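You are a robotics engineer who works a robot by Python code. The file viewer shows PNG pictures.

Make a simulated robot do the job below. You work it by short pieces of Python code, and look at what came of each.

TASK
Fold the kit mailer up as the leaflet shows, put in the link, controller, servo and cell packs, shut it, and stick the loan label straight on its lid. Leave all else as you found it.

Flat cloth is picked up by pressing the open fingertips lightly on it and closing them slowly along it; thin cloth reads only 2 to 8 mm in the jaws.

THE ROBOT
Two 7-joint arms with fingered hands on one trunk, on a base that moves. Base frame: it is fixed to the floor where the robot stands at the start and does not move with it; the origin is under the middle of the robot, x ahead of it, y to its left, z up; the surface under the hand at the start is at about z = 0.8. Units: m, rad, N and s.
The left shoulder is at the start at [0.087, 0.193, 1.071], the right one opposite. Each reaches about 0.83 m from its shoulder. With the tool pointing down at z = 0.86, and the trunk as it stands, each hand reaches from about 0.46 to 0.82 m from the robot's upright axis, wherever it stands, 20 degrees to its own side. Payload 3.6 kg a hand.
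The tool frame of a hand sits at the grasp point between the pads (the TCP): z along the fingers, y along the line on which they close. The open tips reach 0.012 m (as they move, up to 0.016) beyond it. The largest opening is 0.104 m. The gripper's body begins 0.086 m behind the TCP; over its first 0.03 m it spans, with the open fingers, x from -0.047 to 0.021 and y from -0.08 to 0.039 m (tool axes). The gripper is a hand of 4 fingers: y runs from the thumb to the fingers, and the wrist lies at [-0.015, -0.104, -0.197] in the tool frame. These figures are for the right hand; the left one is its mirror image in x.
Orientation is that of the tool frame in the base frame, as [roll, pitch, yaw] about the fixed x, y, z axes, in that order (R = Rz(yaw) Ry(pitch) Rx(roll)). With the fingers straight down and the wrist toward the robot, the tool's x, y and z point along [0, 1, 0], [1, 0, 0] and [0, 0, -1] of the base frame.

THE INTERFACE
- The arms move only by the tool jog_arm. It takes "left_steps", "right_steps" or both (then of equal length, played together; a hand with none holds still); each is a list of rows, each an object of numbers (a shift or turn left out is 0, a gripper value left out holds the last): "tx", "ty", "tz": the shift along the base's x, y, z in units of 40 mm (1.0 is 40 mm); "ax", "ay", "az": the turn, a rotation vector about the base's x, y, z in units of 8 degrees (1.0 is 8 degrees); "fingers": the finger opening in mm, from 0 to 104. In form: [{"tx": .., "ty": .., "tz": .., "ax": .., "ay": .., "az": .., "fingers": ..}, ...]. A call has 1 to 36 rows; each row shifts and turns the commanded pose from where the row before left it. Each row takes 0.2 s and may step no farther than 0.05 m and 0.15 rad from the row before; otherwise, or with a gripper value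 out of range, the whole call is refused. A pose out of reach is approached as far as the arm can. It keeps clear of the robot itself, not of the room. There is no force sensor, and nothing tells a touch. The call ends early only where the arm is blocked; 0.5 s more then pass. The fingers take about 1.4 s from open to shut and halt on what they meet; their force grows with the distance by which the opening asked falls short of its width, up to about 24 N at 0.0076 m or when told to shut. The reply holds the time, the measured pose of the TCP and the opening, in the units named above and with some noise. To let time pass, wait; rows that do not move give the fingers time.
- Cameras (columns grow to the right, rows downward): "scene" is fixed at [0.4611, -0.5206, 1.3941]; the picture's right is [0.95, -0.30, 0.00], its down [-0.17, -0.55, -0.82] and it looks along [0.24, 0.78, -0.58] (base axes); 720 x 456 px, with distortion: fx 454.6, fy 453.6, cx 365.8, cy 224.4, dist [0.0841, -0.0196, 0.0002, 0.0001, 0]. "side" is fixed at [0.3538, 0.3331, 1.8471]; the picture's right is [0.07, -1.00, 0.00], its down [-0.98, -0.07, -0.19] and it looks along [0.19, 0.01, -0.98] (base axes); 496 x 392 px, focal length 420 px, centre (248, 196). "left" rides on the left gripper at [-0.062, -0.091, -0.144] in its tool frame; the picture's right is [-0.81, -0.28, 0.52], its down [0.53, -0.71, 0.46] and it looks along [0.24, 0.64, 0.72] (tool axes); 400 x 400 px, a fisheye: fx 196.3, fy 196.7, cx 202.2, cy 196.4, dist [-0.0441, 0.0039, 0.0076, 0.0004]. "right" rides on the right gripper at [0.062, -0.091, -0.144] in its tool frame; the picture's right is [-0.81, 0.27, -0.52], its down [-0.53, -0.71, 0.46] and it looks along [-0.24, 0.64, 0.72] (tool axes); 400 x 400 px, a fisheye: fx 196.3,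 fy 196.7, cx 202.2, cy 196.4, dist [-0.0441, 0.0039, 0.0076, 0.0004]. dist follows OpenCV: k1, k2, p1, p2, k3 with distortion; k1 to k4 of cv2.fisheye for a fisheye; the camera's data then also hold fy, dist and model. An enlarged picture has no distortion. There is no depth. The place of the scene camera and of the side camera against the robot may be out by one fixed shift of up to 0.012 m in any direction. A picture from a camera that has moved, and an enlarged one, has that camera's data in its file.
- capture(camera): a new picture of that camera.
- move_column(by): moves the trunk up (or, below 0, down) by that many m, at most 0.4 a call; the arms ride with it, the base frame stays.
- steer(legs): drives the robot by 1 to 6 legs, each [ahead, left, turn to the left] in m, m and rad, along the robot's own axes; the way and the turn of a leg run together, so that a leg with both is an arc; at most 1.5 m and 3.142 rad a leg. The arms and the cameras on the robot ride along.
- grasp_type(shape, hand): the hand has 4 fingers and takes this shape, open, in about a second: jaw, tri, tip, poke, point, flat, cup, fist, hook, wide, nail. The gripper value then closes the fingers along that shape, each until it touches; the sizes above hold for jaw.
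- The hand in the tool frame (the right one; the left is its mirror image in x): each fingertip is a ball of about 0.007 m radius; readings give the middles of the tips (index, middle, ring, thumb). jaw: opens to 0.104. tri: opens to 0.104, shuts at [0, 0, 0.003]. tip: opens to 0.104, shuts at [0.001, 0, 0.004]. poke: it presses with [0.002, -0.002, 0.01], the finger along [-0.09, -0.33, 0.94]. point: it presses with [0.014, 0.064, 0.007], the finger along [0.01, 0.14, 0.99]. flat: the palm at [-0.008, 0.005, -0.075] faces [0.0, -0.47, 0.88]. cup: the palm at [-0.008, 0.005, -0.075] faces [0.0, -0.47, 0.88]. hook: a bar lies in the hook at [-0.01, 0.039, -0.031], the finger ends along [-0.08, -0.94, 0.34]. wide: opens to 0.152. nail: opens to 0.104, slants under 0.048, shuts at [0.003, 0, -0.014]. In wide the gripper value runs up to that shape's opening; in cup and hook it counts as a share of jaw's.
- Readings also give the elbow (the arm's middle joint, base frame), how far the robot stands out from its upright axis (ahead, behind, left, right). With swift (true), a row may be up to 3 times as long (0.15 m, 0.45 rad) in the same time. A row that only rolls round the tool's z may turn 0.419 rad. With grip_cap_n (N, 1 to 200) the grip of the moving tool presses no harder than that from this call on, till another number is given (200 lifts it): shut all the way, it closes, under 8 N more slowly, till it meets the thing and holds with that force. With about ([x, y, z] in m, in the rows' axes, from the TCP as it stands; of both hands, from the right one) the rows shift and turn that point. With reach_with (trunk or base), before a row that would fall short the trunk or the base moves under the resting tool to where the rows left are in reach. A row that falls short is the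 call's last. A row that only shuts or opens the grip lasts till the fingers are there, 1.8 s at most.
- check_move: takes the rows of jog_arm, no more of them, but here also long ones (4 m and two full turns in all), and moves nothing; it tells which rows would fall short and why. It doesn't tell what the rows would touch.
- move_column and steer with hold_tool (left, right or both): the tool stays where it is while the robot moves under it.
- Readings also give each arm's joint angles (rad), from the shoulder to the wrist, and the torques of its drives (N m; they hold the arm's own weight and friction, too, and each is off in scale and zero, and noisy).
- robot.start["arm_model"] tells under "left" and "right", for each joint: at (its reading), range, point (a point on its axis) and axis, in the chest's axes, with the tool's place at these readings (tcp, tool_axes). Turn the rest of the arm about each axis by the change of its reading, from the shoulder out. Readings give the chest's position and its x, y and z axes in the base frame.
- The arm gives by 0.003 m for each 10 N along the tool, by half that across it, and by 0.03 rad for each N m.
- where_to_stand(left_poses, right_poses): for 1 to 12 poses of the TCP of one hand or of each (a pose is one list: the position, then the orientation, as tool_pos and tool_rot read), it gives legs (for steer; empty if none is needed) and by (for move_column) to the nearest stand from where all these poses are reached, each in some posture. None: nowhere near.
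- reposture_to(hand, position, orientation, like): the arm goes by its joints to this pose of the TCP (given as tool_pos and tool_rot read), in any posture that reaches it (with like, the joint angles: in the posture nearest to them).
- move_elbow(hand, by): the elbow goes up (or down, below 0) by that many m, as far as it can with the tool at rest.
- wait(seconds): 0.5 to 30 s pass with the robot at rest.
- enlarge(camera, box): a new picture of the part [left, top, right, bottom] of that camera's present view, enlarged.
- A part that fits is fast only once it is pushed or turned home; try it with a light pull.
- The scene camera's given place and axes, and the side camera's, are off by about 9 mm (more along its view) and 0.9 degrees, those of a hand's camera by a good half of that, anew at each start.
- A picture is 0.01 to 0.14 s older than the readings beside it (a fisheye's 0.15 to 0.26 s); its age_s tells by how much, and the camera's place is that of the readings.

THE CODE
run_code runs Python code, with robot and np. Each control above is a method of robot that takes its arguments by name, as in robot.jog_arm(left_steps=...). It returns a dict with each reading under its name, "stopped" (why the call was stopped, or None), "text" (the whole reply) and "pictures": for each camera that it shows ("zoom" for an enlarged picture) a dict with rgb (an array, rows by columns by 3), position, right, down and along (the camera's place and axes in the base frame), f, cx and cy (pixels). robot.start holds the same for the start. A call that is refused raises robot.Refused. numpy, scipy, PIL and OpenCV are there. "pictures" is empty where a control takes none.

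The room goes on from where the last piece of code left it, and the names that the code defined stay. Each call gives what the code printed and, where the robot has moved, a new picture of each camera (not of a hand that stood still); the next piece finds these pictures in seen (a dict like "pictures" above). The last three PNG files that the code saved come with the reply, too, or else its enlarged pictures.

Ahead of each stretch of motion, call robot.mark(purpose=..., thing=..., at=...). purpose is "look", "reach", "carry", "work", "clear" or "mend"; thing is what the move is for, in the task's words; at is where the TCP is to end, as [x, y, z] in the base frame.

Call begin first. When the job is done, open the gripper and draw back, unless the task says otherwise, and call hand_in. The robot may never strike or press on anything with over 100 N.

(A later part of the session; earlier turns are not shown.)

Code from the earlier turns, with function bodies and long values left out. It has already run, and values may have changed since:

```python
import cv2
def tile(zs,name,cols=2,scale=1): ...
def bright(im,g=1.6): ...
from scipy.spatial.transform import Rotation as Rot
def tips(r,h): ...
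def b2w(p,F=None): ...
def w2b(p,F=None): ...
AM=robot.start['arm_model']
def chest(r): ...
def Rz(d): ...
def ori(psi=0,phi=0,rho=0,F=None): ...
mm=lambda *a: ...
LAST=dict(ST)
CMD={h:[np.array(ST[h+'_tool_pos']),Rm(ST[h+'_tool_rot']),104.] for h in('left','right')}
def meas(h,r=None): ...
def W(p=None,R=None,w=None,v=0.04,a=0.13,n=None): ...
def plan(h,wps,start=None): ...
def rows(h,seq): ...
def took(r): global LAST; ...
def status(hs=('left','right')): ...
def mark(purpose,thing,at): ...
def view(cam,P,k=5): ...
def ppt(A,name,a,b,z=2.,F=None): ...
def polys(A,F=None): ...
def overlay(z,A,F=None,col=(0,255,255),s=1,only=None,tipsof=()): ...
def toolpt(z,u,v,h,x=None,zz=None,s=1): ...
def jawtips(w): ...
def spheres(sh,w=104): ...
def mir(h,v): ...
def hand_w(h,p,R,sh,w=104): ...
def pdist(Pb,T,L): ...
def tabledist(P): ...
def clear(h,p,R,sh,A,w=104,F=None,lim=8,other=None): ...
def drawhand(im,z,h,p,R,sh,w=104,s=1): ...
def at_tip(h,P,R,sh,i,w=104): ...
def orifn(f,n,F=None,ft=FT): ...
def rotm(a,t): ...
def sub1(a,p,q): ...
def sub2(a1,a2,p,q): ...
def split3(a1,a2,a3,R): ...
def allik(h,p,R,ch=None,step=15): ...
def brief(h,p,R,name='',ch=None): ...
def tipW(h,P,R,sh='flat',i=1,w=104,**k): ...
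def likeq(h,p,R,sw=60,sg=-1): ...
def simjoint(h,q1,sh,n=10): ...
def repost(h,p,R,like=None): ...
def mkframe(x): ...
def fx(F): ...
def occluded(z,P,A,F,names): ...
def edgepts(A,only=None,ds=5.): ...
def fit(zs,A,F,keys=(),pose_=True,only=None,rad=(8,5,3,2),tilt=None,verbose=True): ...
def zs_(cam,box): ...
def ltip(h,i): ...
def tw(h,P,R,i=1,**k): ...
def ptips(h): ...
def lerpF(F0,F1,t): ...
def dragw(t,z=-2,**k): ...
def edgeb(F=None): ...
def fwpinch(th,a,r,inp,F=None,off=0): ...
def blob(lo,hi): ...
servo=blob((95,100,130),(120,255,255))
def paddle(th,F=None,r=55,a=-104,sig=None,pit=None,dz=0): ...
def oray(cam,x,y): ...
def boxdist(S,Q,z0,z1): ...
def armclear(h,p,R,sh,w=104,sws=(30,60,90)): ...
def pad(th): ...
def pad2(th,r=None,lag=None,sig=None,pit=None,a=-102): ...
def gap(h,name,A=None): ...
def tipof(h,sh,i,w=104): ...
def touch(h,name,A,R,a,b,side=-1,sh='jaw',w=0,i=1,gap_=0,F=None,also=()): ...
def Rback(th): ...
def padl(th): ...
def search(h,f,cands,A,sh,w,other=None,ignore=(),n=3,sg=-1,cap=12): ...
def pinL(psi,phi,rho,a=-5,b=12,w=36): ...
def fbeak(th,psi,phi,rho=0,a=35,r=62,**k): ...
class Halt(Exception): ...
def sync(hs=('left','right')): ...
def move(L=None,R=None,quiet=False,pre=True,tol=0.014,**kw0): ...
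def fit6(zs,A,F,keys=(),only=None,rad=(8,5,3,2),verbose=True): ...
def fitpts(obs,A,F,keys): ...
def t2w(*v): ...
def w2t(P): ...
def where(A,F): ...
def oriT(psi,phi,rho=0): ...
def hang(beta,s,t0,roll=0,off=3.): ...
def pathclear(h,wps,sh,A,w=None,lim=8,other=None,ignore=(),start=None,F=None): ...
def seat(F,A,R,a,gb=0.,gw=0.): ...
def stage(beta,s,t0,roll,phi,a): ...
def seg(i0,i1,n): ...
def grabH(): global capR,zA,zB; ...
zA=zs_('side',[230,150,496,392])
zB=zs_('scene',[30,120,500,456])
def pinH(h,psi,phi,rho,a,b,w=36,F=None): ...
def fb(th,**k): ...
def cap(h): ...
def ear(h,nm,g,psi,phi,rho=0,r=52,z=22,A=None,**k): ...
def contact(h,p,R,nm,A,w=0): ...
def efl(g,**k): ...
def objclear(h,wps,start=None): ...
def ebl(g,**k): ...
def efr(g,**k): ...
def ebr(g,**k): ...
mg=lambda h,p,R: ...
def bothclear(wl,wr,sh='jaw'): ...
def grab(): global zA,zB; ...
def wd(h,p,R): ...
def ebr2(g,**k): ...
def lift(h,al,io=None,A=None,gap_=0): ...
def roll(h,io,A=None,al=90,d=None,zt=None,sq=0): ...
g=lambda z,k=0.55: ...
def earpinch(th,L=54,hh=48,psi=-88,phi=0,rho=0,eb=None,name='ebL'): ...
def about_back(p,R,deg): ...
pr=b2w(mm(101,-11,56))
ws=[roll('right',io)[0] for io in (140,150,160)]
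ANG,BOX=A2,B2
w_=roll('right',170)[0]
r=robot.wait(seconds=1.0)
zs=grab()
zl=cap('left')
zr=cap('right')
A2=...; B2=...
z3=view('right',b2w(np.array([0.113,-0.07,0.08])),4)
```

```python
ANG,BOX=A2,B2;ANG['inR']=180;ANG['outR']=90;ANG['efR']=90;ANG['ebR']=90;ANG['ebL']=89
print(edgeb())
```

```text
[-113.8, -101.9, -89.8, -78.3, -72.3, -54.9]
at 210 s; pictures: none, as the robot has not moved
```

```python
def newF(d,da=0,db=0,F=None):
    F=F or BOX;c=b2w(mm(115,-11,0),F);Q=Rz(d);C=c+Q@(F[0]-c)+F[1]@mm(da,db,0);return C,Q@F[1]
B0=BOX
for d,da,db in [(11,0,0),(12,0,0),(14,0,10),(16,0,20),(12,40,8),(16,40,30)]:
    BOX=B0;F=newF(d,da,db);BOX=F
    out=[]
    for al in (0,20,40,60,75,90):
        w_,A=lift('left',al);cl=clear('left',w_['p'],w_['R'],'jaw',A,w=w_['w'],lim=30)
        out.append((al,mg('left',w_['p'],w_['R']),round(wd('left',w_['p'],w_['R']),2),[v for k,v in cl.items() if k[0]=='table']))
    for io in (45,90,135,180):
        w_,A=roll('left',io);out.append((io,mg('left',w_['p'],w_['R'])))
    p,R=pinH('right',88,0,0,18,12)
    print(d,da,db,edgeb(F),'pin',mg('right',p,R));print('   ',out)
BOX=B0
```

```text
11 0 0 [-37.1, -40.7, -44.4, -47.9, -49.7, -55.0] pin 0.82
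    [(0, 0.35, np.float64(0.44), [5.1]), (20, 0.41, np.float64(0.41), [5.6]), (40, 0.57, np.float64(0.42), [1.2]), (60, 0.59, np.float64(0.43), [11.2]), (75, 0.62, np.float64(0.43), []), (90, 0.66, np.float64(0.42), []), (45, 0.68), (90, 0.56), (135, 0.57), (180, 0.59)]
12 0 0 [-30.2, -35.2, -40.3, -45.2, -47.7, -55.1] pin 0.81
    [(0, 0.34, np.float64(0.43), [10.9]), (20, 0.39, np.float64(0.41), [8.6]), (40, 0.55, np.float64(0.41), [7.5]), (60, 0.6, np.float64(0.42), [11.2]), (75, 0.63, np.float64(0.42), []), (90, 0.67, np.float64(0.41), []), (45, 0.64), (90, 0.53), (135, 0.54), (180, 0.56)]
14 0 10 [-26.4, -34.2, -42.2, -49.8, -53.8, -65.3] pin 0.78
    [(0, 0.4, np.float64(0.43), [12.6]), (20, 0.38, np.float64(0.4), [8.6]), (40, 0.54, np.float64(0.4), [12.6]), (60, 0.62, np.float64(0.41), [11.9]), (75, 0.65, np.float64(0.41), []), (90, 0.66, np.float64(0.41), []), (45, 0.62), (90, 0.52), (135, 0.53), (180, 0.56)]
16 0 20 [-22.6, -33.3, -44.2, -54.6, -59.9, -75.6] pin 0.76
    [(0, 0.43, np.float64(0.43), [14.1]), (20, 0.37, np.float64(0.4), [8.6]), (40, 0.54, np.float64(0.4), [17.9]), (60, 0.65, np.float64(0.4), [13.7]), (75, 0.65, np.float64(0.41), []), (90, 0.64, np.float64(0.4), []), (45, 0.59), (90, 0.5), (135, 0.52), (180, 0.55)]
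12 40 8 [-32.3, -37.3, -42.4, -47.3, -49.8, -57.2] pin 0.78
    [(0, 0.41, np.float64(0.43), [8.9]), (20, 0.43, np.float64(0.4), [8.3]), (40, 0.55, np.float64(0.4), [5.8]), (60, 0.65, np.float64(0.41), [11.2]), (75, 0.67, np.float64(0.41), []), (90, 0.68, np.float64(0.41), []), (45, 0.64), (90, 0.55), (135, 0.58), (180, 0.61)]
16 40 30 [-26.7, -37.3, -48.2, -58.6, -64.0, -79.7] pin 0.74
    [(0, 0.47, np.float64(0.43), [10.1]), (20, 0.44, np.float64(0.39), [8.5]), (40, 0.54, np.float64(0.39), [14.3]), (60, 0.61, np.float64(0.4), [12.7]), (75, 0.63, np.float64(0.4), []), (90, 0.63, np.float64(0.4), []), (45, 0.6), (90, 0.53), (135, 0.57), (180, 0.61)]
at 210 s; pictures: none, as the robot has not moved
```

```python
def carryF(F0,F1,p,R):
    Q=F1[1]@F0[1].T;return F1[0]+Q@(p-F0[0]),Q@R
Fs=[newF(0,12,4),newF(4,20,9),newF(8,22,14),newF(12,22,18),newF(16,22,22)]
for F in [BOX]+Fs:
    P=np.concatenate([np.linspace(a,b,12) for a,b in zip(polys(ANG,F)['inL'],np.roll(polys(ANG,F)['inL'],1,0))]);print(round(boxdist(P,servo,0.8,0.815).min(),1),end=' ')
F1=Fs[-1];print(edgeb(F1))
pR0,RR0=CMD['right'][0].copy(),CMD['right'][1].copy()
wr=[W(*carryF(BOX,F,pR0,RR0),n=2) for F in Fs]
B0=BOX;BOX=F1
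w0,A0=lift('left',0,gap_=10);BOX=B0
print(w0['p'].round(3));brief('left',w0['p'],w0['R'])
pL,RL=CMD['left'][0].copy(),CMD['left'][1].copy()
Rmid=ori(-60,50,10,F1)
wl=[W(pL+BOX[1]@mm(-14,0,0),w=26,n=2),W(pL+BOX[1]@mm(-14,-14,52),w=26,v=0.03),W(np.array([0.49,0.19,0.935]),ori(-80,20,18),w=10),W(np.array([0.40,0.215,0.93]),Rmid,w=0)]
for w_ in wl[1:]: brief('left',w_['p'],w_['R'] if w_['R'] is not None else RL)
pathclear('left',wl[1:],'jaw',ANG,lim=20,start=(wl[0]['p'],RL,26.),ignore=('ebL',))
pathclear('left',wl[2:],'jaw',ANG,lim=20,start=(wl[1]['p'],RL,26.),F=F1)
pathclear('left',wl[2:],'jaw',ANG,lim=20,start=(wl[1]['p'],RL,26.),F=Fs[2])
print(len(plan('left',wl)),len(plan('right',wr)))
```

```text
4.5 16.4 24.1 21.0 18.2 20.2 [-21.4, -32.0, -42.9, -53.3, -58.6, -74.3]
[0.403 0.145 0.747]
 wr [0.22 0.24 0.66] | q6+ sw -15..135 best 45 m0.79 [ 0.1  0.4 -0.3  1.7  0.2  1.   0.1] | q6- sw -15..135 best 105 m0.46 [ 0.8  0.9 -1.5  1.7 -2.  -1.5  2.5]
 wr [0.47 0.22 1.09] | q6+ sw 15..135 best 60 m0.55 [ 1.6  0.8 -0.8  1.9 -1.8  1.3  2.5] | q6- sw 15..135 best 60 m0.57 [ 1.6  0.8 -0.8  1.9  1.4 -1.3 -0.7]
 wr [0.42 0.34 1.08] | q6+ sw 15..150 best 45 m0.49 [ 1.1  0.9 -0.1  2.  -1.4  1.4  2.3] | q6- sw 15..150 best 45 m0.49 [ 1.1  0.9 -0.1  2.   1.7 -1.4 -0.9]
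 wr [0.24 0.36 0.98] | q6+ sw -15..150 best -15 m0.02 [ 0.8 -0.1  1.   2.5 -1.7  1.9  2.3] | q6- sw -15..150 best -15 m0.02 [ 0.8 -0.1  1.   2.5  1.5 -1.9 -0.8]
left worst {'efL': (19.0, (3,), 0)}
left worst {'lid': (14.2, (12,), 0), 'wingL': (-2.6, (2,), 0)}
left worst {}
13 10
at 210 s; pictures: none, as the robot has not moved
```

```python
print(np.array(AM['left']['range']).round(2).tolist())
B0=BOX;BOX=F1
for nm,(w_,A) in [('pre',lift('left',0,gap_=10))]+[(al,lift('left',al)) for al in (20,40,60,90)]+[(io,roll('left',io)) for io in (45,90,180)]:
    print(nm,w_['p'].round(3),(w2b(w_['p'])*1000).round(0))
    for s in allik('left',w_['p'],w_['R']):
        if s[0] in (15,45,75,105) and s[2][1]<1.6: print('    ',s[0],round(s[1],2),s[2].round(1),s[3].round(2))
BOX=B0
```

```text
[[-1.15, 2.97], [-0.4, 2.57], [-2.57, 2.57], [0.03, 2.51], [-2.86, 2.86], [-2.01, 2.01], [-3.0, 3.0]]
pre [0.403 0.145 0.747] [-200.  -71.  -53.]
     15 0.14 [ 0.1  0.   0.1  1.7  2.7 -1.  -2.6] [-0.04  0.21  0.79]
     15 0.43 [ 0.1  0.   0.1  1.7 -0.4  1.   0.6] [-0.04  0.21  0.79]
     45 0.79 [ 0.1  0.4 -0.3  1.7  0.2  1.   0.1] [-0.02  0.31  0.8 ]
     75 0.2 [ 0.3  0.7 -0.7  1.7 -2.4 -1.2  2.8] [0.04 0.39 0.83]
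     75 0.79 [ 0.3  0.7 -0.7  1.7  0.7  1.2 -0.3] [0.04 0.39 0.83]
     105 0.46 [ 0.8  0.9 -1.5  1.7 -2.  -1.5  2.5] [0.14 0.42 0.87]
     105 0.53 [ 0.8  0.9 -1.5  1.7  1.1  1.5 -0.6] [0.14 0.42 0.87]
20 [0.417 0.157 0.808] [-207.  -54.    8.]
     15 0.4 [ 0.2 -0.   0.3  1.9  2.3 -1.1 -2. ] [-0.02  0.2   0.78]
     15 0.4 [ 0.2 -0.   0.3  1.9 -0.8  1.1  1.2] [-0.02  0.2   0.78]
     45 0.6 [ 0.1  0.4  0.   1.9 -0.2  0.8  0.7] [-0.02  0.31  0.81]
     75 0.6 [ 0.2  0.8 -0.4  1.9  0.4  0.9  0.1] [0.02 0.41 0.86]
     105 0.14 [ 0.7  1.1 -1.1  1.9 -2.2 -1.2  2.9] [0.11 0.46 0.92]
     105 0.6 [ 0.7  1.1 -1.1  1.9  0.9  1.2 -0.3] [0.11 0.46 0.92]
40 [0.44  0.158 0.853] [-201.  -32.   53.]
     15 0.52 [ 0.4  0.1  0.4  1.9  2.1 -1.2 -1.5] [0.05 0.24 0.76]
     15 0.52 [ 0.4  0.1  0.4  1.9 -1.   1.2  1.7] [0.05 0.24 0.76]
     45 0.29 [ 0.3  0.5  0.1  1.9  2.6 -0.9 -1.8] [0.03 0.35 0.81]
     45 0.58 [ 0.3  0.5  0.1  1.9 -0.6  0.9  1.3] [0.03 0.35 0.81]
     75 0.58 [ 0.3  0.9 -0.2  1.9  0.1  0.8  0.7] [0.06 0.44 0.88]
     105 0.04 [ 0.9  1.3 -1.1  1.9 -2.4 -1.  -3. ] [0.13 0.48 0.97]
     105 0.58 [ 0.9  1.3 -1.1  1.9  0.7  1.   0.2] [0.13 0.48 0.97]
60 [0.461 0.146 0.89 ] [-182.  -16.   90.]
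     15 0.61 [ 0.6  0.2  0.3  1.9  2.  -1.3 -1.2] [0.12 0.27 0.77]
     15 0.61 [ 0.6  0.2  0.3  1.9 -1.1  1.3  1.9] [0.12 0.27 0.77]
     45 0.42 [ 0.5  0.6  0.1  1.9  2.4 -0.9 -1.5] [0.1  0.38 0.82]
     45 0.61 [ 0.5  0.6  0.1  1.9 -0.7  0.9  1.6] [0.1  0.38 0.82]
     75 0.61 [ 0.6  1.  -0.3  1.9 -0.1  0.8  1.1] [0.12 0.46 0.91]
     105 0.34 [ 1.5  1.3 -1.5  1.9 -2.5 -0.9 -2.6] [0.17 0.49 1.01]
     105 0.61 [ 1.5  1.3 -1.5  1.9  0.6  0.9  0.5] [0.17 0.49 1.01]
90 [0.485 0.092 0.905] [-124.  -11.  105.]
     15 0.62 [ 0.7  0.3  0.2  1.9  1.9 -1.2 -1.2] [0.15 0.28 0.78]
     15 0.62 [ 0.7  0.3  0.2  1.9 -1.2  1.2  2. ] [0.15 0.28 0.78]
     45 0.48 [ 0.7  0.7 -0.2  1.9  2.4 -0.8 -1.4] [0.14 0.38 0.83]
     45 0.62 [ 0.7  0.7 -0.2  1.9 -0.8  0.8  1.7] [0.14 0.38 0.83]
     75 0.62 [ 1.   1.  -0.7  1.9 -0.   0.7  1.1] [0.17 0.45 0.92]
     105 0.34 [ 1.9  1.2 -1.8  1.9 -2.4 -0.8 -2.7] [0.22 0.47 1.02]
     105 0.62 [ 1.9  1.2 -1.8  1.9  0.7  0.8  0.5] [0.22 0.47 1.02]
45 [0.49  0.079 0.899] [-109.  -11.   99.]
     15 0.58 [ 0.8  0.3  0.1  1.9  1.7 -1.3 -1. ] [0.18 0.28 0.79]
     15 0.58 [ 0.8  0.3  0.1  1.9 -1.4  1.3  2.2] [0.18 0.28 0.79]
     45 0.58 [ 0.8  0.7 -0.2  1.9  2.1 -0.9 -1.1] [0.17 0.39 0.84]
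     45 0.58 [ 0.8  0.7 -0.2  1.9 -1.   0.9  2. ] [0.17 0.39 0.84]
     75 0.09 [ 1.1  1.1 -0.8  1.9  2.8 -0.6 -1.7] [0.19 0.45 0.93]
     75 0.58 [ 1.1  1.1 -0.8  1.9 -0.4  0.6  1.5] [0.19 0.45 0.93]
     105 0.32 [ 2.1  1.2 -1.9  1.9 -2.5 -0.6 -2.5] [0.23 0.47 1.04]
     105 0.58 [ 2.1  1.2 -1.9  1.9  0.6  0.6  0.7] [0.23 0.47 1.04]
90 [0.494 0.067 0.881] [-97. -11.  81.]
     15 0.39 [ 1.   0.3 -0.   2.   1.3 -1.6 -0.6] [0.24 0.28 0.81]
     15 0.39 [ 1.   0.3 -0.   2.  -1.9  1.6  2.6] [0.24 0.28 0.81]
     45 0.5 [ 1.1  0.7 -0.4  2.   1.5 -1.2 -0.5] [0.24 0.38 0.87]
     45 0.36 [ 1.1  0.7 -0.4  2.  -1.6  1.2  2.6] [0.24 0.38 0.87]
     75 0.5 [ 1.6  1.  -1.   2.   1.8 -0.7 -0.5] [0.25 0.44 0.98]
     75 0.4 [ 1.6  1.  -1.   2.  -1.4  0.7  2.6] [0.25 0.44 0.98]
     105 0.38 [ 2.4  1.  -2.1  2.   2.5 -0.3 -1. ] [0.27 0.45 1.1 ]
     105 0.5 [ 2.4  1.  -2.1  2.  -0.7  0.3  2.1] [0.27 0.45 1.1 ]
180 [0.488 0.084 0.832] [-115.  -11.   32.]
     15 0.03 [ 1.2  0.2 -0.2  1.9  0.9 -2.  -0.5] [0.28 0.25 0.83]
     15 0.03 [ 1.2  0.2 -0.2  1.9 -2.2  2.   2.6] [0.28 0.25 0.83]
     45 0.42 [ 1.3  0.6 -0.6  1.9  1.2 -1.6 -0.3] [0.29 0.35 0.89]
     45 0.19 [ 1.3  0.6 -0.6  1.9 -1.9  1.6  2.8] [0.29 0.35 0.89]
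     75 0.57 [ 1.8  0.8 -1.2  1.9  1.5 -1.2 -0.2] [0.3  0.41 0.99]
     75 0.09 [ 1.8  0.8 -1.2  1.9 -1.7  1.2  2.9] [0.3  0.41 0.99]
     105 0.57 [ 2.4  0.8 -2.   1.9  1.8 -0.7 -0.3] [0.31 0.41 1.11]
     105 0.12 [ 2.4  0.8 -2.   1.9 -1.4  0.7  2.9] [0.31 0.41 1.11]
at 210 s; pictures: none, as the robot has not moved
```

```python
def chk(h,wps,show=600):
    seq=[];p,R,w=CMD[h]
    for wp in wps:
        p=p if wp['p'] is None else np.array(wp['p']);R=R if wp['R'] is None else wp['R'];seq.append((p,R,w))
    t=robot.check_move(**{h+'_steps':rows(h,seq)})['text'];i=t.find('fingertips');print(t[:min(show,i if i>0 else show)]);return t
B0=BOX;BOX=F1
lifts=[lift('left',al)[0] for al in (0,10,20,30,40,50,60,75,90)];rolls=[roll('left',io)[0] for io in (30,45,70,90,120,150,180)]
wl=[W(pL+B0[1]@mm(-14,0,0),w=26,n=2),W(pL+B0[1]@mm(-14,-18,52),w=26,v=0.03),W(b2w(mm(-170,-15,128)),ori(-90,22,18),w=14),W(b2w(mm(-235,-75,95)),ori(-70,50,8),w=0)]
wl2=[W(b2w(mm(-235,-125,20)),ori(-50,72,0),w=0),W(b2w(mm(-218,-112,-50)),w0['R']),W(w0['p'])]
for w_ in wl[2:]+wl2: 
    R_=w_['R'] if w_['R'] is not None else w0['R'];brief('left',w_['p'],R_,str(round(wd('left',w_['p'],R_),2)))
pathclear('left',wl[2:]+wl2,'jaw',ANG,lim=25,start=(wl[1]['p'],RL,26.),F=F1)
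pathclear('left',wl[2:],'jaw',ANG,lim=25,start=(wl[1]['p'],RL,26.),F=B0)
print(objclear('left',wl+wl2))
BOX=B0
t=chk('left',wl+wl2+lifts+rolls,900)
```

```text
0.31 wr [0.38 0.29 1.07] | q6+ sw 0..150 best 15 m0.25 [ 1.   0.4  0.2  2.3 -1.8  1.7  2.5] | q6- sw 0..150 best 15 m0.25 [ 1.   0.4  0.2  2.3  1.3 -1.7 -0.7]
0.27 wr [0.26 0.35 0.94] | q6+ sw -15..150 best -15 m0.09 [ 0.7 -0.2  0.9  2.4 -1.6  1.9  2.2] | q6- sw -15..150 best -15 m0.09 [ 0.7 -0.2  0.9  2.4  1.5 -1.9 -0.9]
0.31 wr [0.16 0.29 0.78] | q6+ sw 15..150 best 45 m0.27 [-0.2  0.1  0.3  2.2 -0.7  0.8  1.1] | q6- sw 15..150 best 45 m0.27 [-0.2  0.1  0.3  2.2  2.4 -0.8 -2. ]
0.42 wr [0.18 0.24 0.66] | q6+ sw 0..150 best 60 m0.72 [-0.   0.5 -0.3  1.8  0.2  1.1 -0. ] | q6- sw 0..150 best 105 m0.42 [ 0.5  0.9 -1.2  1.8 -2.2 -1.4  2.6]
0.44 wr [0.22 0.24 0.66] | q6+ sw -15..135 best 45 m0.79 [ 0.1  0.4 -0.3  1.7  0.2  1.   0.1] | q6- sw -15..135 best 105 m0.46 [ 0.8  0.9 -1.5  1.7 -2.  -1.5  2.5]
left worst {'lid': (19.7, (2,), 0), 'wingL': (14.4, (2,), 0), 'inL': (12.7, (12,), 16), 'table': (15.4, (2,), 16)}
left worst {}
135.1
left hand would fall short: row 6 (row 6: the arm would meet the robot's body; short by 0.035 m and 0.14 rad; another posture of the arm reaches the last pose; with reach_with the robot looks for a place from which the rows are in reach)
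left
at 210 s; pictures: scene, side
```

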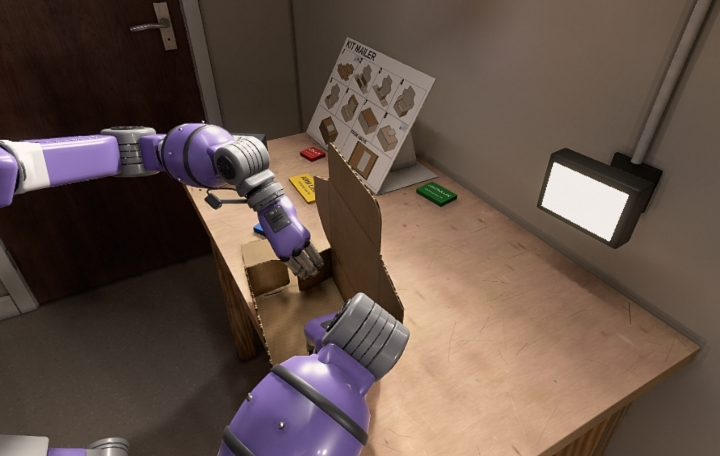

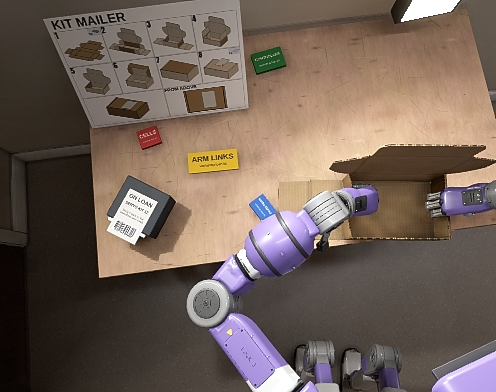

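```python
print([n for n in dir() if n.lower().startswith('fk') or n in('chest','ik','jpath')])
def fkq(h,q,ch=None):
    ch=ch or chest(LAST);m=AM[h];A=np.array(m['axis']);A/=np.linalg.norm(A,axis=1,keepdims=True);P=np.array(m['point']);at=np.array(m['at'])
    R=np.eye(3);t=np.zeros(3);pts=[]
    for i in range(7):
        pts.append(R@P[i]+t);Q=rotm(A[i],q[i]-at[i]);t=R@(P[i]-Q@P[i])+t;R=R@Q
    return ch[0]+ch[1]@(R@np.array(m['tcp'])+t),ch[1]@R@np.array(m['tool_axes']).T,ch[0]+np.array(pts)@ch[1].T
p,R,_=fkq('left',LAST['left_joint angles']);print(p-meas('left')[0],Rot.from_matrix(R@meas('left')[1].T).magnitude())
def jpath(h,q0,q1,A,F,sh='jaw',w=0,n=12,lim=60):
    for s in np.linspace(0,1,n):
        p,R,P=fkq(h,q0+(q1-q0)*s);cl=clear(h,p,R,sh,A,w=w,F=F,lim=lim);k=min(cl,key=cl.get) if cl else None
        print(round(s,2),p.round(3),'wr',P[5].round(2),k,cl.get(k))
B0=BOX;BOX=F1
pa,Ra=b2w(mm(-250,-40,135)),ori(-75,35,12)
pb,Rb=b2w(mm(-228,-135,-35)),ori(-44,82,0)
BOX=B0
brief('left',pa,Ra,str(wd('left',pa,Ra).round(2)));brief('left',pb,Rb)
qa=likeq('left',pa,Ra,75,-1);qb=likeq('left',pb,Rb,70,1);print(qa.round(1),qb.round(1))
jpath('left',qa,qb,ANG,F1)
```

```text
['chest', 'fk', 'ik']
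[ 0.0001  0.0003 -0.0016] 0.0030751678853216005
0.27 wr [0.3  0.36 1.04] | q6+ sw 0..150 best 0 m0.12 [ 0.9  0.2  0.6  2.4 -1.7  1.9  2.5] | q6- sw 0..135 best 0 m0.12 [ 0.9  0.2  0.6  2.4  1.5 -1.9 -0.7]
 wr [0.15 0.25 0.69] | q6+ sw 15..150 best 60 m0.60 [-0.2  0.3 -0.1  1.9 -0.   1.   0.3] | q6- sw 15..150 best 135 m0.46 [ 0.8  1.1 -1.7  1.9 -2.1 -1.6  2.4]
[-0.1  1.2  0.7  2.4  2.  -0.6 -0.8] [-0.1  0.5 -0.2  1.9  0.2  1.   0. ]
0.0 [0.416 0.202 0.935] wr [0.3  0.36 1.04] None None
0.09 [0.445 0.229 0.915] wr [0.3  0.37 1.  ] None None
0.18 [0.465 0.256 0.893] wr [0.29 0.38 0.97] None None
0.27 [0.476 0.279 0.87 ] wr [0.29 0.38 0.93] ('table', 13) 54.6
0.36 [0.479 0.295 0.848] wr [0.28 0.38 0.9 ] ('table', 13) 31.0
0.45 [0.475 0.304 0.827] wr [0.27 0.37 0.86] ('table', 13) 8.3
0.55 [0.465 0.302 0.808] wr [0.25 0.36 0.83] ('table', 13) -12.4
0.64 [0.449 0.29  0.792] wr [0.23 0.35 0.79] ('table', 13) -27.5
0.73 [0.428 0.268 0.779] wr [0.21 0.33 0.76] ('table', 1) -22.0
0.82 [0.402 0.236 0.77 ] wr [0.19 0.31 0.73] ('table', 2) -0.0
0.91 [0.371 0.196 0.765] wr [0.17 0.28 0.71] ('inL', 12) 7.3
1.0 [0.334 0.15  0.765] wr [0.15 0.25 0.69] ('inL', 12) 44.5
at 210 s; pictures: none, as the robot has not moved
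```

```python
def liftL(al,ps0=52,ph0=85,b0=-62,gap_=0):
    f=lambda v:float(np.interp(al,[0,20,40,60,75,90],v))
    io=f([0,10,15,18,20,20]);A={**ANG,'outL':al,'inL':io};w=f([0,0,0,14,36,52])
    R=ori(-f([ps0,max(ps0,58)+2,74,84,88,88]),f([ph0,ph0-3,76,70,68,68]))
    p,R=touch('left','inL',A,R,-f([208,208,215,232,246,252]),f([b0,-44,-20,-4,0,0]),-1,'jaw',w,1,gap_=gap_,also=('outL',))
    return W(p,R,w=w),A
B0=BOX
for ps0,ph0 in [(48,85),(54,85),(60,85),(54,78),(60,78)]:
    BOX=F1
    w0,A0=liftL(0,ps0,ph0,gap_=8)
    lifts=[liftL(al,ps0,ph0)[0] for al in (0,10,20,30,40,50,60,75,90)];rolls=[roll('left',io)[0] for io in (30,45,70,90,120,150,180)]
    tb=[min([v for k,v in clear('left',w_['p'],w_['R'],'jaw',ANG,w=w_['w'],lim=40).items() if k[0]=='table']+[40]) for w_ in [w0]+lifts[:7]]
    pf=w0['p']+F1[1]@mm(-25,-42,0)
    wl=[W(pL+B0[1]@mm(-14,0,0),w=26,n=2),W(pL+B0[1]@mm(-14,-18,52),w=26,v=0.03),W(b2w(mm(-215,0,130)),ori(-95,22,14),w=14),W(b2w(mm(-295,-55,90)),ori(-80,50,5),w=0)]
    wl2=[W(b2w(mm(-280,-115,20)),ori(-ps0-8,72,0),w=0),W(pf,w0['R']),W(w0['p'])]
    BOX=B0
    print(ps0,ph0,'table',tb,(w2b(w0['p'],F1)*1000).round(0),[round(float(wd('left',w_['p'],w_['R'])),2) for w_ in wl[2:]+wl2[:2]]);t=chk('left',wl+wl2+lifts+rolls,230)
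```

```text
48 85 table [16.1, 16.1, 6.4, 11.0, 17.8, 14.6, 7.8, 14.1] [-204.  -73.  -51.] [0.35, 0.34, 0.34, 0.43]
every row is in reach
left 
54 85 table [14.5, 14.5, 5.6, 11.0, 17.8, 14.6, 7.8, 14.1] [-206.  -74.  -52.] [0.35, 0.34, 0.35, 0.43]
every row is in reach
left 
60 85 table [13.1, 13.1, 4.7, 11.3, 17.8, 14.6, 7.8, 14.1] [-207.  -74.  -53.] [0.35, 0.34, 0.36, 0.44]
every row is in reach
left 
54 78 table [14.4, 14.4, 5.7, 6.9, 18.3, 14.6, 7.8, 14.1] [-206.  -74.  -58.] [0.35, 0.34, 0.35, 0.42]
every row is in reach
left 
60 78 table [13.0, 13.0, 4.8, 7.1, 18.3, 14.6, 7.8, 14.1] [-207.  -74.  -59.] [0.35, 0.34, 0.36, 0.42]
every row is in reach
left
at 210 s; pictures: scene, side
```

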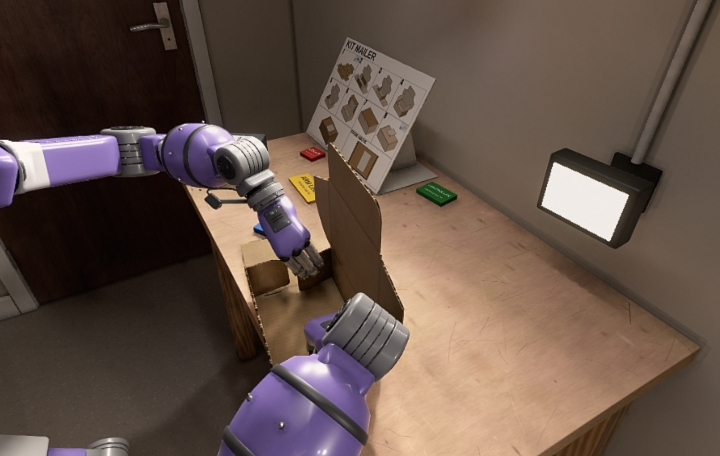

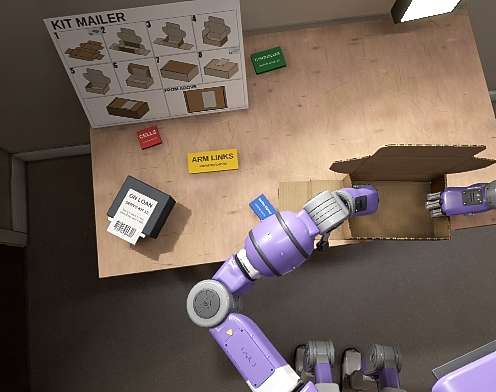

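```python
B0=BOX;BOX=F1
ps0,ph0=54,85
wl=[W(pL+B0[1]@mm(-14,0,0),w=26,n=2),W(pL+B0[1]@mm(-14,-18,52),w=26,v=0.03),W(b2w(mm(-215,0,130)),ori(-95,22,14),w=14),W(b2w(mm(-295,-55,90)),ori(-80,50,5),w=0)]
wl2=[W(b2w(mm(-280,-115,20)),ori(-ps0-8,72,0),w=0)]
BOX=B0
for w_ in wl[2:]+wl2: print(armclear('left',w_['p'],w_['R'],'jaw',10,sws=(30,60,90)))
sl=plan('left',wl);sr=[tuple(CMD['right'])]*5+plan('right',wr);n=max(len(sl),len(sr));print(len(sl),len(sr))
worst=99
for i in range(3,n):
    pl,Rl,w_=sl[min(i,len(sl)-1)];pr_,Rr_,_=sr[min(i,len(sr)-1)];Q=Rr_@RR0.T;F=(pr_+Q@(BOX[0]-pR0),Q@BOX[1])
    cl=clear('left',pl,Rl,'jaw',ANG,w=w_,F=F,lim=30);cl={k:v for k,v in cl.items() if not(k[0]=='ebL' and i<5)}
    if cl: k=min(cl,key=cl.get);print(i,k,cl[k]);worst=min(worst,cl[k])
if worst>8:
    mark('carry','kit mailer (left flap over the bench edge)',wr[-1]['p'])
    move(L=sl,R=sr)
    zs=grab()
    A2,B2,xx=fit(zs,ANG,F1,keys=('back','front','lid','efL','ebL','outL','wingL','wingR'),rad=(12,8,5,3,2))
    print(edgeb(B2))
    tile([overlay(zA,A2,B2,s=2),overlay(zB,A2,B2,s=1.3)],'a.png',2,0.95)
```

```text
[('hand-printer', 247), ('servo', 142), (30, 202, 110), (60, 200, 167), (90, 231, 208), (90, 231, 208)]
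[('hand-printer', 151), ('servo', 128), (30, 148, 100), (60, 148, 100)]
[('hand-printer', 264), ('servo', 155), (30, 261, 143), (60, 261, 143)]
13 15
3 ('efL', 3) 29.3
4 ('efL', 0) 25.8
left box [-244.2 -146.    88.5] err(box) [ 0.8 -1.7 -1.5] rot err [0.1 0.3 0.1] w 0.0002 q [ 2.73  1.97 -2.45  2.13  2.88 -0.78 -1.86]
right box [141.3  11.3  36.1] err(box) [ 0.8 -2.   1.5] rot err [-0.5  0.   0.1] w 0.0108 q [ 1.71  0.5  -0.79  1.17  1.64 -1.76 -1.32]
t 214.7 stopped None
fit [535.  -17.2 -72.2  90.9  90.6  -4.1  88.1  90.2   0.7  22.3   6.2] ('back', 'front', 'lid', 'efL', 'ebL', 'outL', 'wingL', 'wingR') med 0.58 {np.str_('ebL'): 34, np.str_('ebR'): 0, np.str_('efL'): 26, np.str_('efR'): 7, np.str_('front'): 30, np.str_('inL'): 20, np.str_('inR'): 34, np.str_('outL'): 7, np.str_('outR'): 15, np.str_('tuck'): 47, np.str_('wingL'): 18, np.str_('wingR'): 25}
[-28.0, -36.7, -45.6, -54.0, -58.3, -71.1]
at 215 s; pictures: scene, right, left, side, a.png
```

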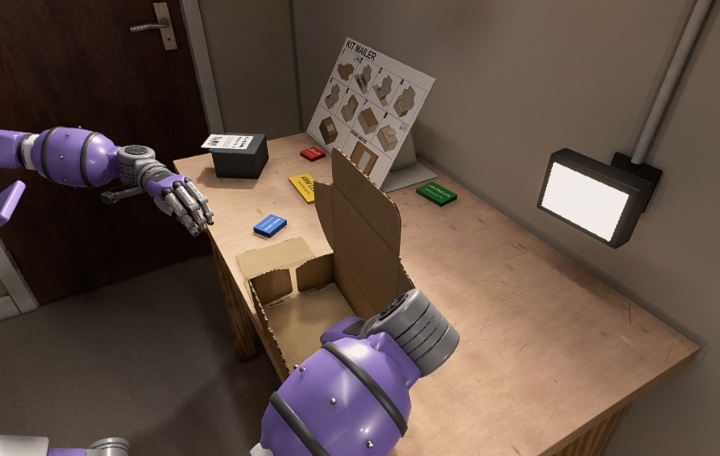

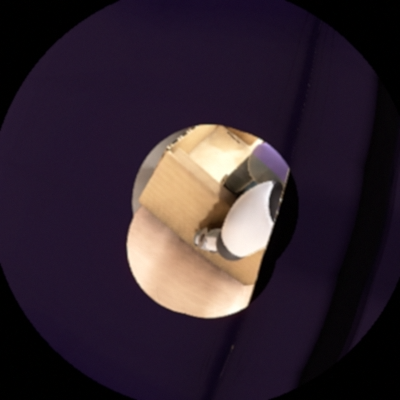

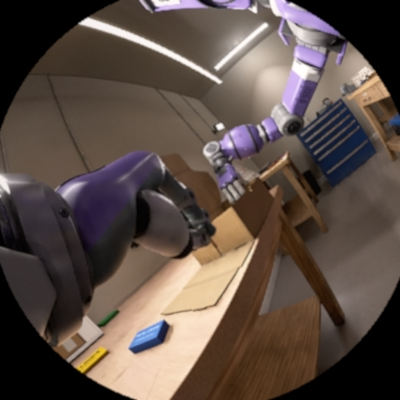

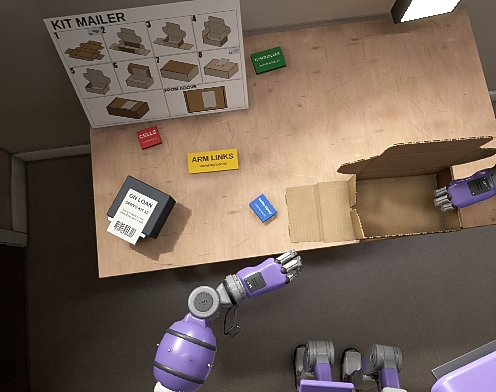

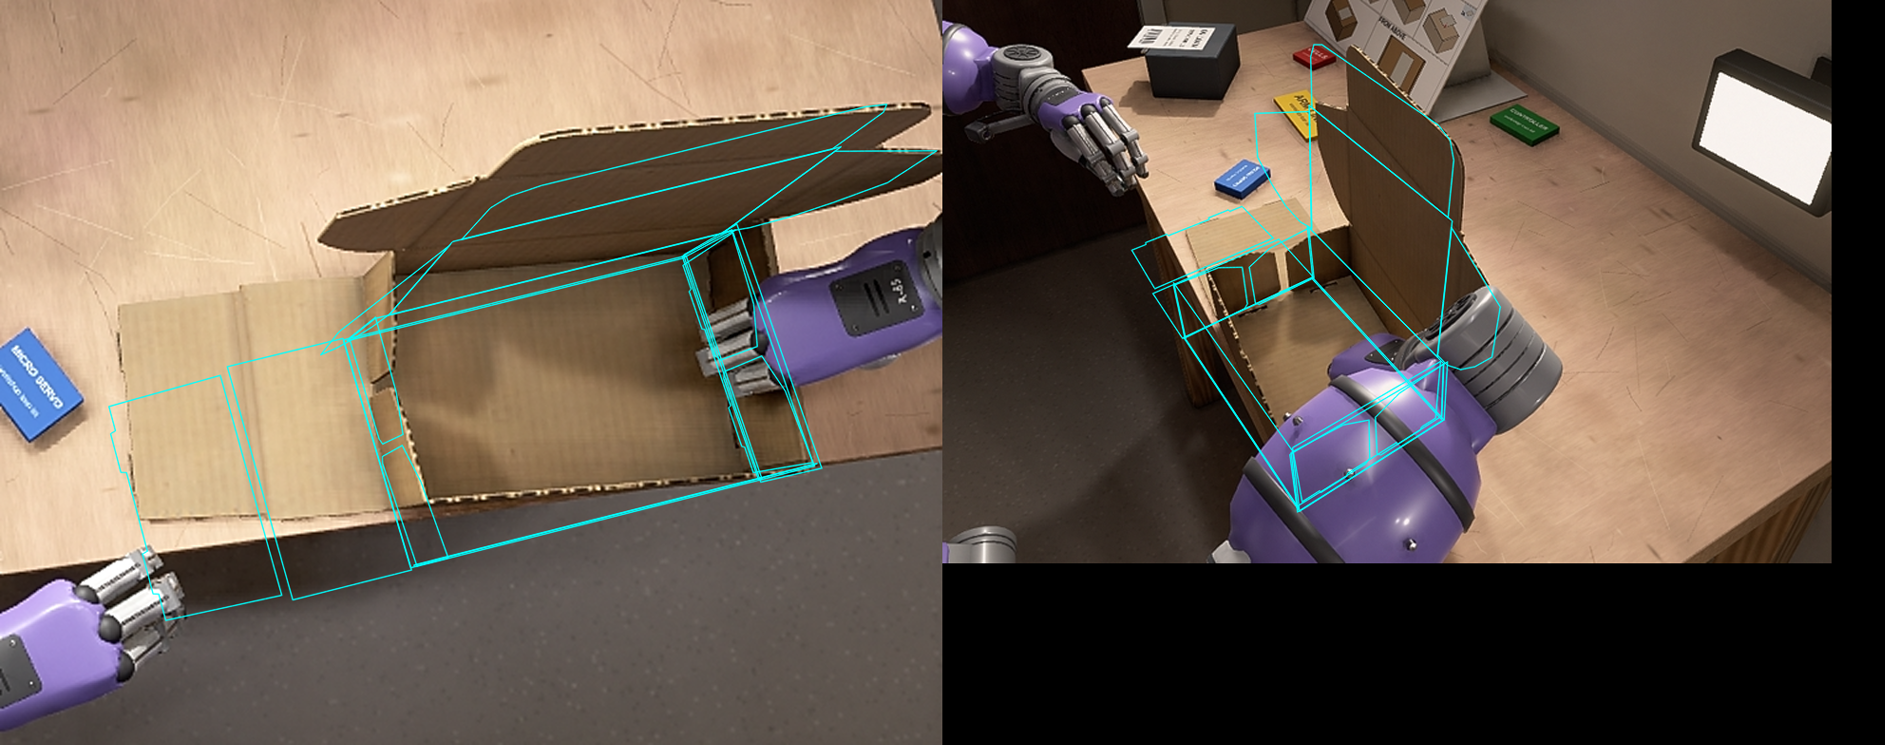

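```python
A2,B2,xx=fit(zs,ANG,newF(4,22,20),keys=('back','front','lid','efL','ebL','outL','wingL','wingR'),rad=(12,8,5,3,2))
print(edgeb(B2));ANG,BOX=A2,B2;status()
tile([overlay(zA,A2,B2,s=2),overlay(zB,A2,B2,s=1.3)],'a.png',2,0.95)
pR,RR=CMD['right'][0].copy(),CMD['right'][1].copy()
for psi,phi,rho in [(80,0,0),(70,0,0),(60,0,0),(80,10,0),(70,10,-8),(70,0,8),(45,0,0)]:
    R=ori(psi,phi,rho);p,_=touch('right','front',ANG,R,-72,-135,+1,'jaw',10,0)
    print(psi,phi,rho,(w2b(p)*1000).round(0),mg('right',p,R),round(wd('right',p,R),2),clear('right',p,R,'jaw',ANG,w=10,lim=20))
```

```text
fit [556.5 -18.3 -81.6  90.8  87.1  -0.6  85.3  85.9   1.    5.7   0.1] ('back', 'front', 'lid', 'efL', 'ebL', 'outL', 'wingL', 'wingR') med 0.25 {np.str_('ebL'): 76, np.str_('ebR'): 7, np.str_('efL'): 74, np.str_('efR'): 10, np.str_('front'): 70, np.str_('inL'): 112, np.str_('inR'): 45, np.str_('outL'): 42, np.str_('outR'): 14, np.str_('tuck'): 117, np.str_('wingL'): 83, np.str_('wingR'): 30}
[-94.3, -89.9, -85.4, -81.1, -78.9, -72.4]
left box [-279.2 -131.5   88.5] err(box) [ 0.7 -1.8 -1.5] rot err [0.1 0.2 0.1] w 0.0002 q [ 2.73  1.97 -2.45  2.13  2.88 -0.78 -1.86]
right box [119.1 -10.2  36.1] err(box) [ 0.6 -2.1  1.5] rot err [-0.5  0.1  0.1] w 0.0108 q [ 1.71  0.5  -0.79  1.17  1.64 -1.76 -1.32]
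t 214.7 stopped None
80 0 0 [-59. -64.  63.] 0.76 0.43 {('front', 0): 4.0, ('front', 1): 20.0, ('front', 3): 4.9, ('front', 10): 4.5, ('front', 13): 0.0}
70 0 0 [-59. -60.  64.] 0.7 0.42 {('front', 0): 10.9, ('front', 10): 13.0, ('front', 3): 7.5, ('front', 13): 0.0}
60 0 0 [-59. -55.  64.] 0.64 0.4 {('front', 0): 17.4, ('front', 3): 9.8, ('front', 13): 0.0}
80 10 0 [-59. -61.  61.] 0.74 0.42 {('front', 0): 7.0, ('front', 10): 7.1, ('front', 3): 7.8, ('front', 13): 0.0}
70 10 -8 [-58. -53.  62.] 0.56 0.39 {('front', 0): 17.5, ('front', 10): 16.1, ('front', 3): 14.5, ('front', 13): 0.0}
70 0 8 [-58. -62.  63.] 0.8 0.44 {('front', 0): 8.5, ('front', 10): 12.7, ('front', 3): 5.1, ('front', 13): 0.0}
45 0 0 [-59. -50.  64.] 0.57 0.39 {('front', 3): 12.8, ('front', 13): 0.0}
at 215 s; pictures: a.png
```

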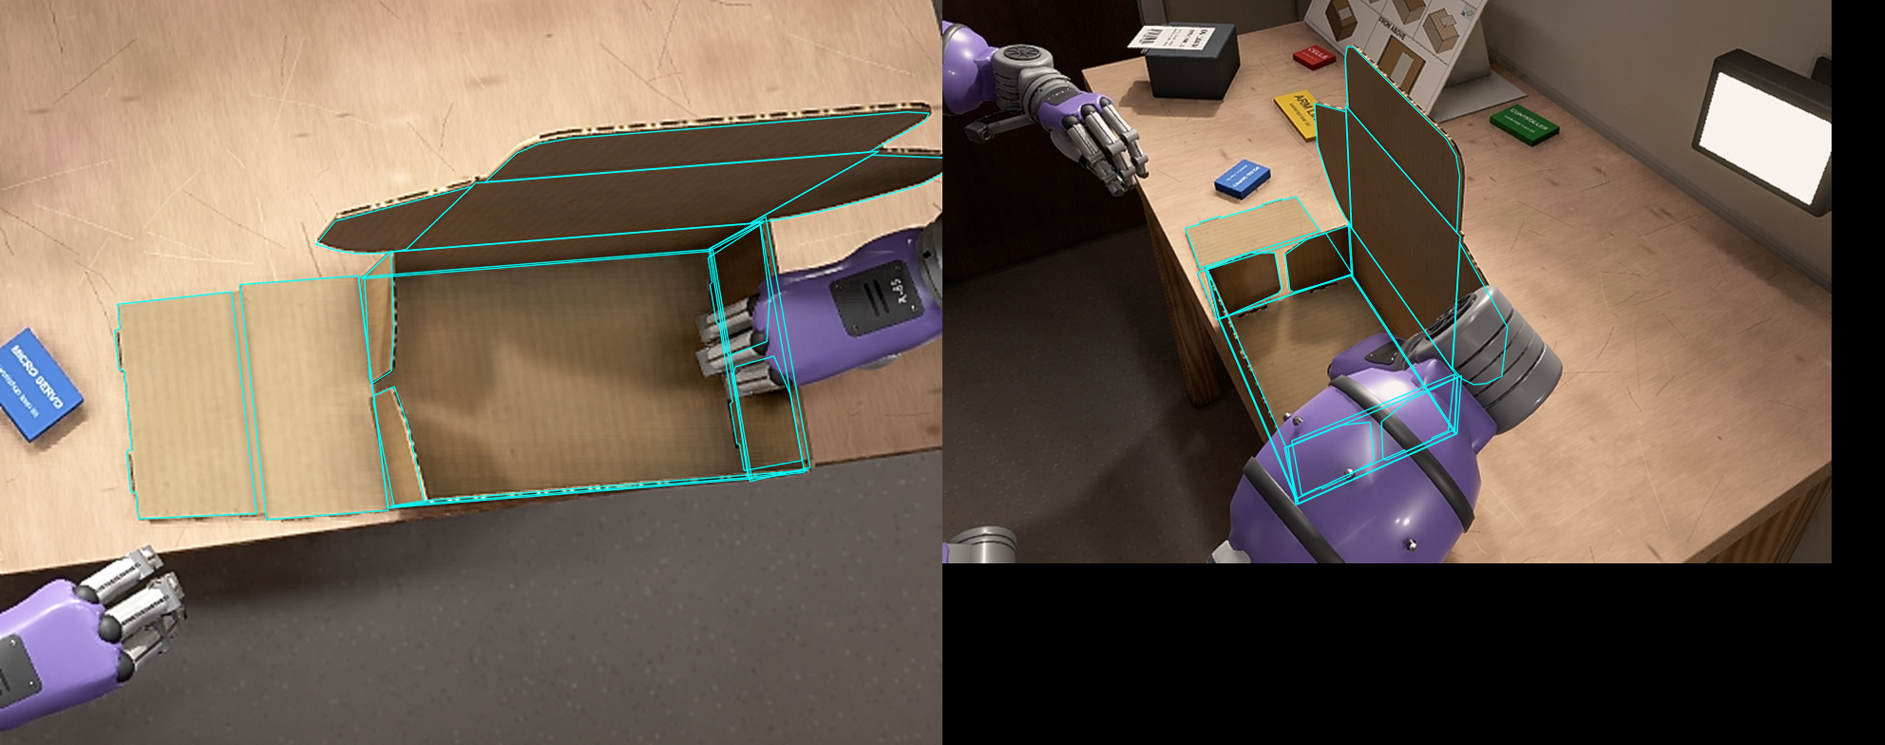

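```python
Rp=ori(86,0,10);pp,_=touch('right','front',ANG,Rp,-84,-130,+1,'jaw',10,0,gap_=6)
print((w2b(pp)*1000).round(0),clear('right',pp,Rp,'jaw',ANG,w=10,lim=20))
CMD['right'][2]=10.
wr=[W(pR+BOX[1]@mm(-3,0,2),w=32,n=2),W(b2w(mm(114,-11,92)),ori(94,0,3),w=32),W(b2w(mm(75,-18,104)),ori(90,0,6),w=24),W(b2w(mm(-35,-40,86)),Rp,w=12),W(pp,w=10,v=0.03)]
c=pathclear('right',wr[1:],'jaw',ANG,lim=20,start=(wr[0]['p'],RR,32.))
mark('reach','kit mailer, front wall from inside',pp)
if c>2:
    move(R=wr)
    zs=grab();zl=cap('left')
    A2,B2,xx=fit(zs+[zl],ANG,BOX,keys=('back','front','lid','inR','outR'),rad=(8,5,3,2))
    z1=view('side',b2w(mm(110,0,30)),5);z2=view('scene',b2w(mm(110,0,30)),4)
    tile([bright(z1['rgb']),bright(z2['rgb'])],'a.png',2,1.3)
```

```text
[-71. -60.  57.] {('front', 0): 6.0, ('front', 10): 8.1, ('front', 3): 9.5, ('front', 13): 8.4, ('efL', 10): 10.5, ('efL', 11): 7.8, ('efL', 12): 10.4}
right worst {'efR': (14.4, (3,), 0), 'ebR': (16.6, (3,), 0), 'wingR': (17.2, (21,), 0), 'outR': (7.4, (3,), 2), 'inR': (7.7, (3,), 2), 'tuck': (18.7, (21,), 5), 'front': (6.0, (0,), 8), 'efL': (7.8, (11,), 8)}
right box [-68.4 -59.   56.3] err(box) [ 2.9  1.1 -1. ] rot err [-0.3 -0.5  0.5] w 0.0121 q [ 1.67  0.28 -0.89  1.5   1.53 -1.58 -0.55]
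t 217.4 stopped None
fit [555.8 -16.7 -83.9  85.1  88.3   7.6 186.3  83.6] ('back', 'front', 'lid', 'inR', 'outR') med 0.45 {np.str_('ebL'): 40, np.str_('ebR'): 10, np.str_('efL'): 61, np.str_('efR'): 14, np.str_('front'): 65, np.str_('inL'): 110, np.str_('inR'): 25, np.str_('outL'): 59, np.str_('outR'): 45, np.str_('tuck'): 19, np.str_('wingL'): 12, np.str_('wingR'): 22}
at 217 s; pictures: scene, right, side, a.png
```

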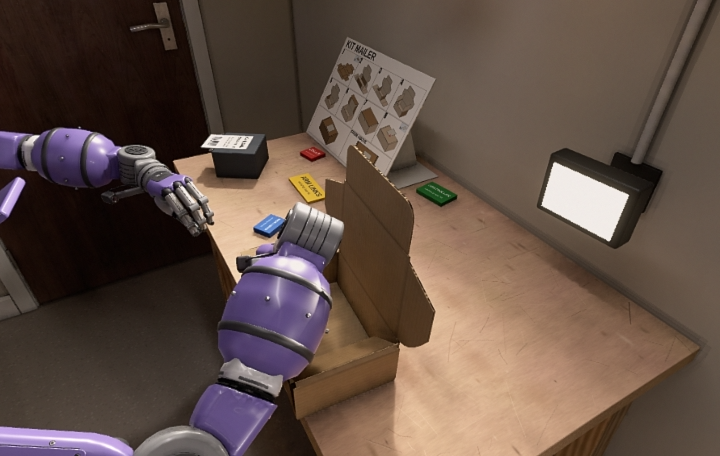

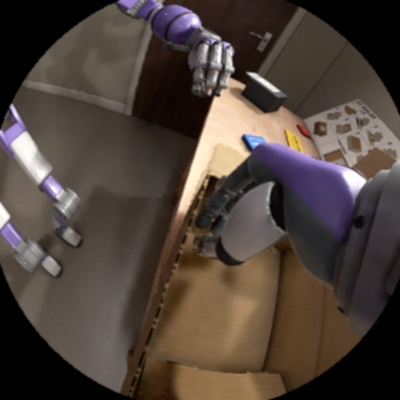

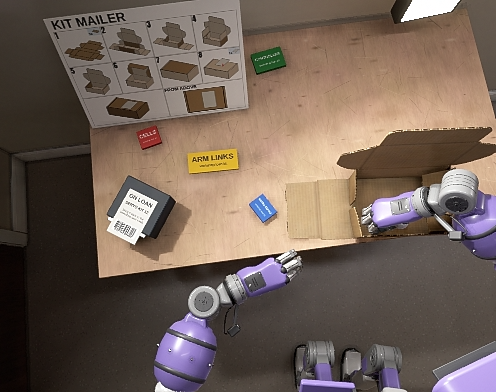

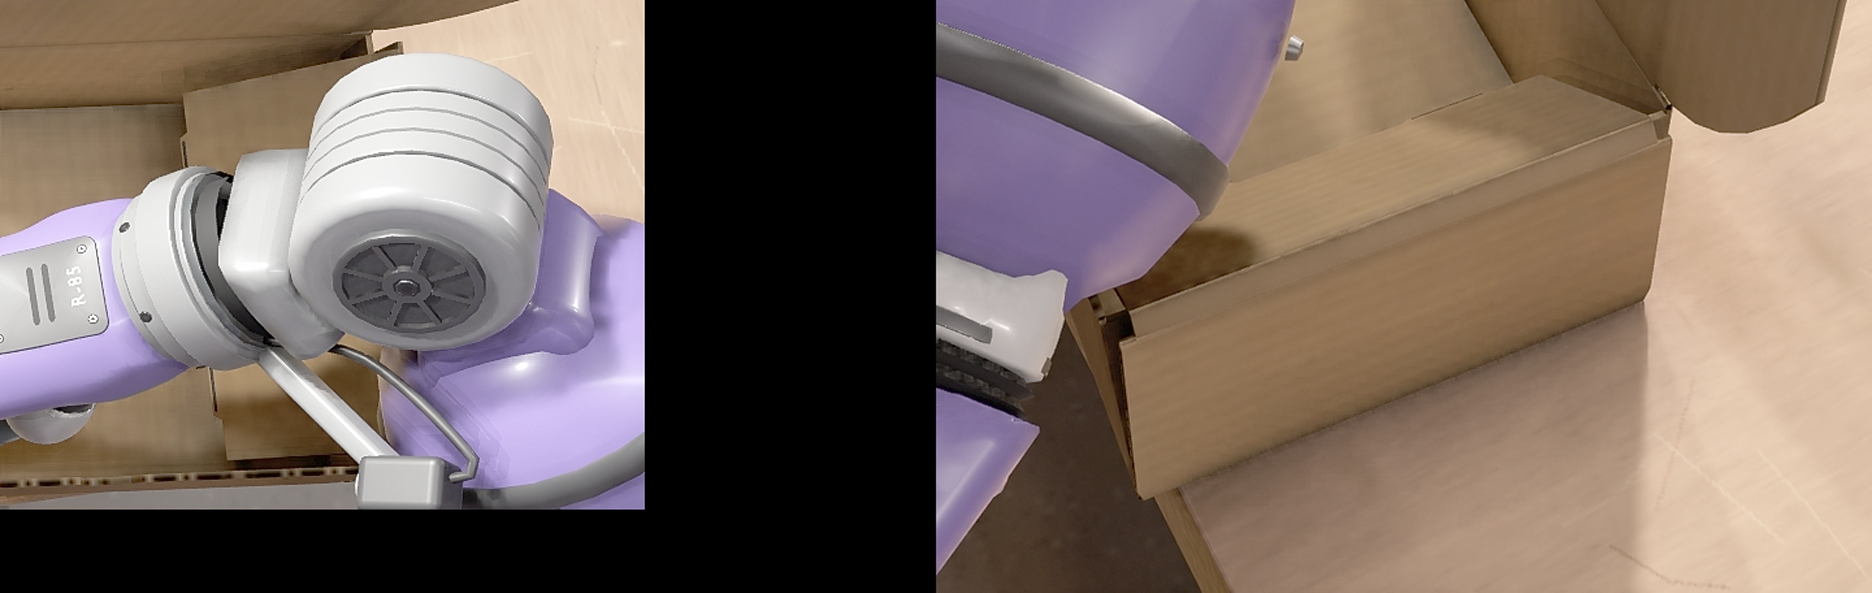

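```python
A2,B2,xx=fit(zs+[zl,cap('right')],{**ANG,'inR':140,'outR':86,'back':84,'lid':0},B2,keys=('back','front','lid','inR','outR','efL','ebL'),rad=(12,8,5,3,2))
ANG,BOX=A2,B2
g=lambda z,k=0.6,s=1.5:cv2.resize((255*(z['rgb']/255.)**k).astype(np.uint8),None,fx=s,fy=s,interpolation=cv2.INTER_CUBIC)
t1=ppt(ANG,'inL',-281,-40);t2=ppt(ANG,'inR',281,40)
ims=[g(view('left',t1,8)),g(view('side',t1,14),s=1.3),g(view('side',b2w(mm(-112,40,2)),14),s=1.3),g(view('scene',t2,10),s=0.9),g(view('right',ppt(ANG,'inR',281,-40),5)),g(view('side',t2,14),s=1.3)]
tile(ims,'a.png',3)
```

```text
fit [556.  -17.1 -83.9  85.9  86.9   0.1 130.6  87.3  83.3  85.7] ('back', 'front', 'lid', 'inR', 'outR', 'efL', 'ebL') med 0.39 {np.str_('ebL'): 41, np.str_('ebR'): 12, np.str_('efL'): 64, np.str_('efR'): 8, np.str_('front'): 95, np.str_('inL'): 124, np.str_('inR'): 78, np.str_('outL'): 73, np.str_('outR'): 42, np.str_('tuck'): 125, np.str_('wingL'): 58, np.str_('wingR'): 52}
at 217 s; pictures: a.png
```

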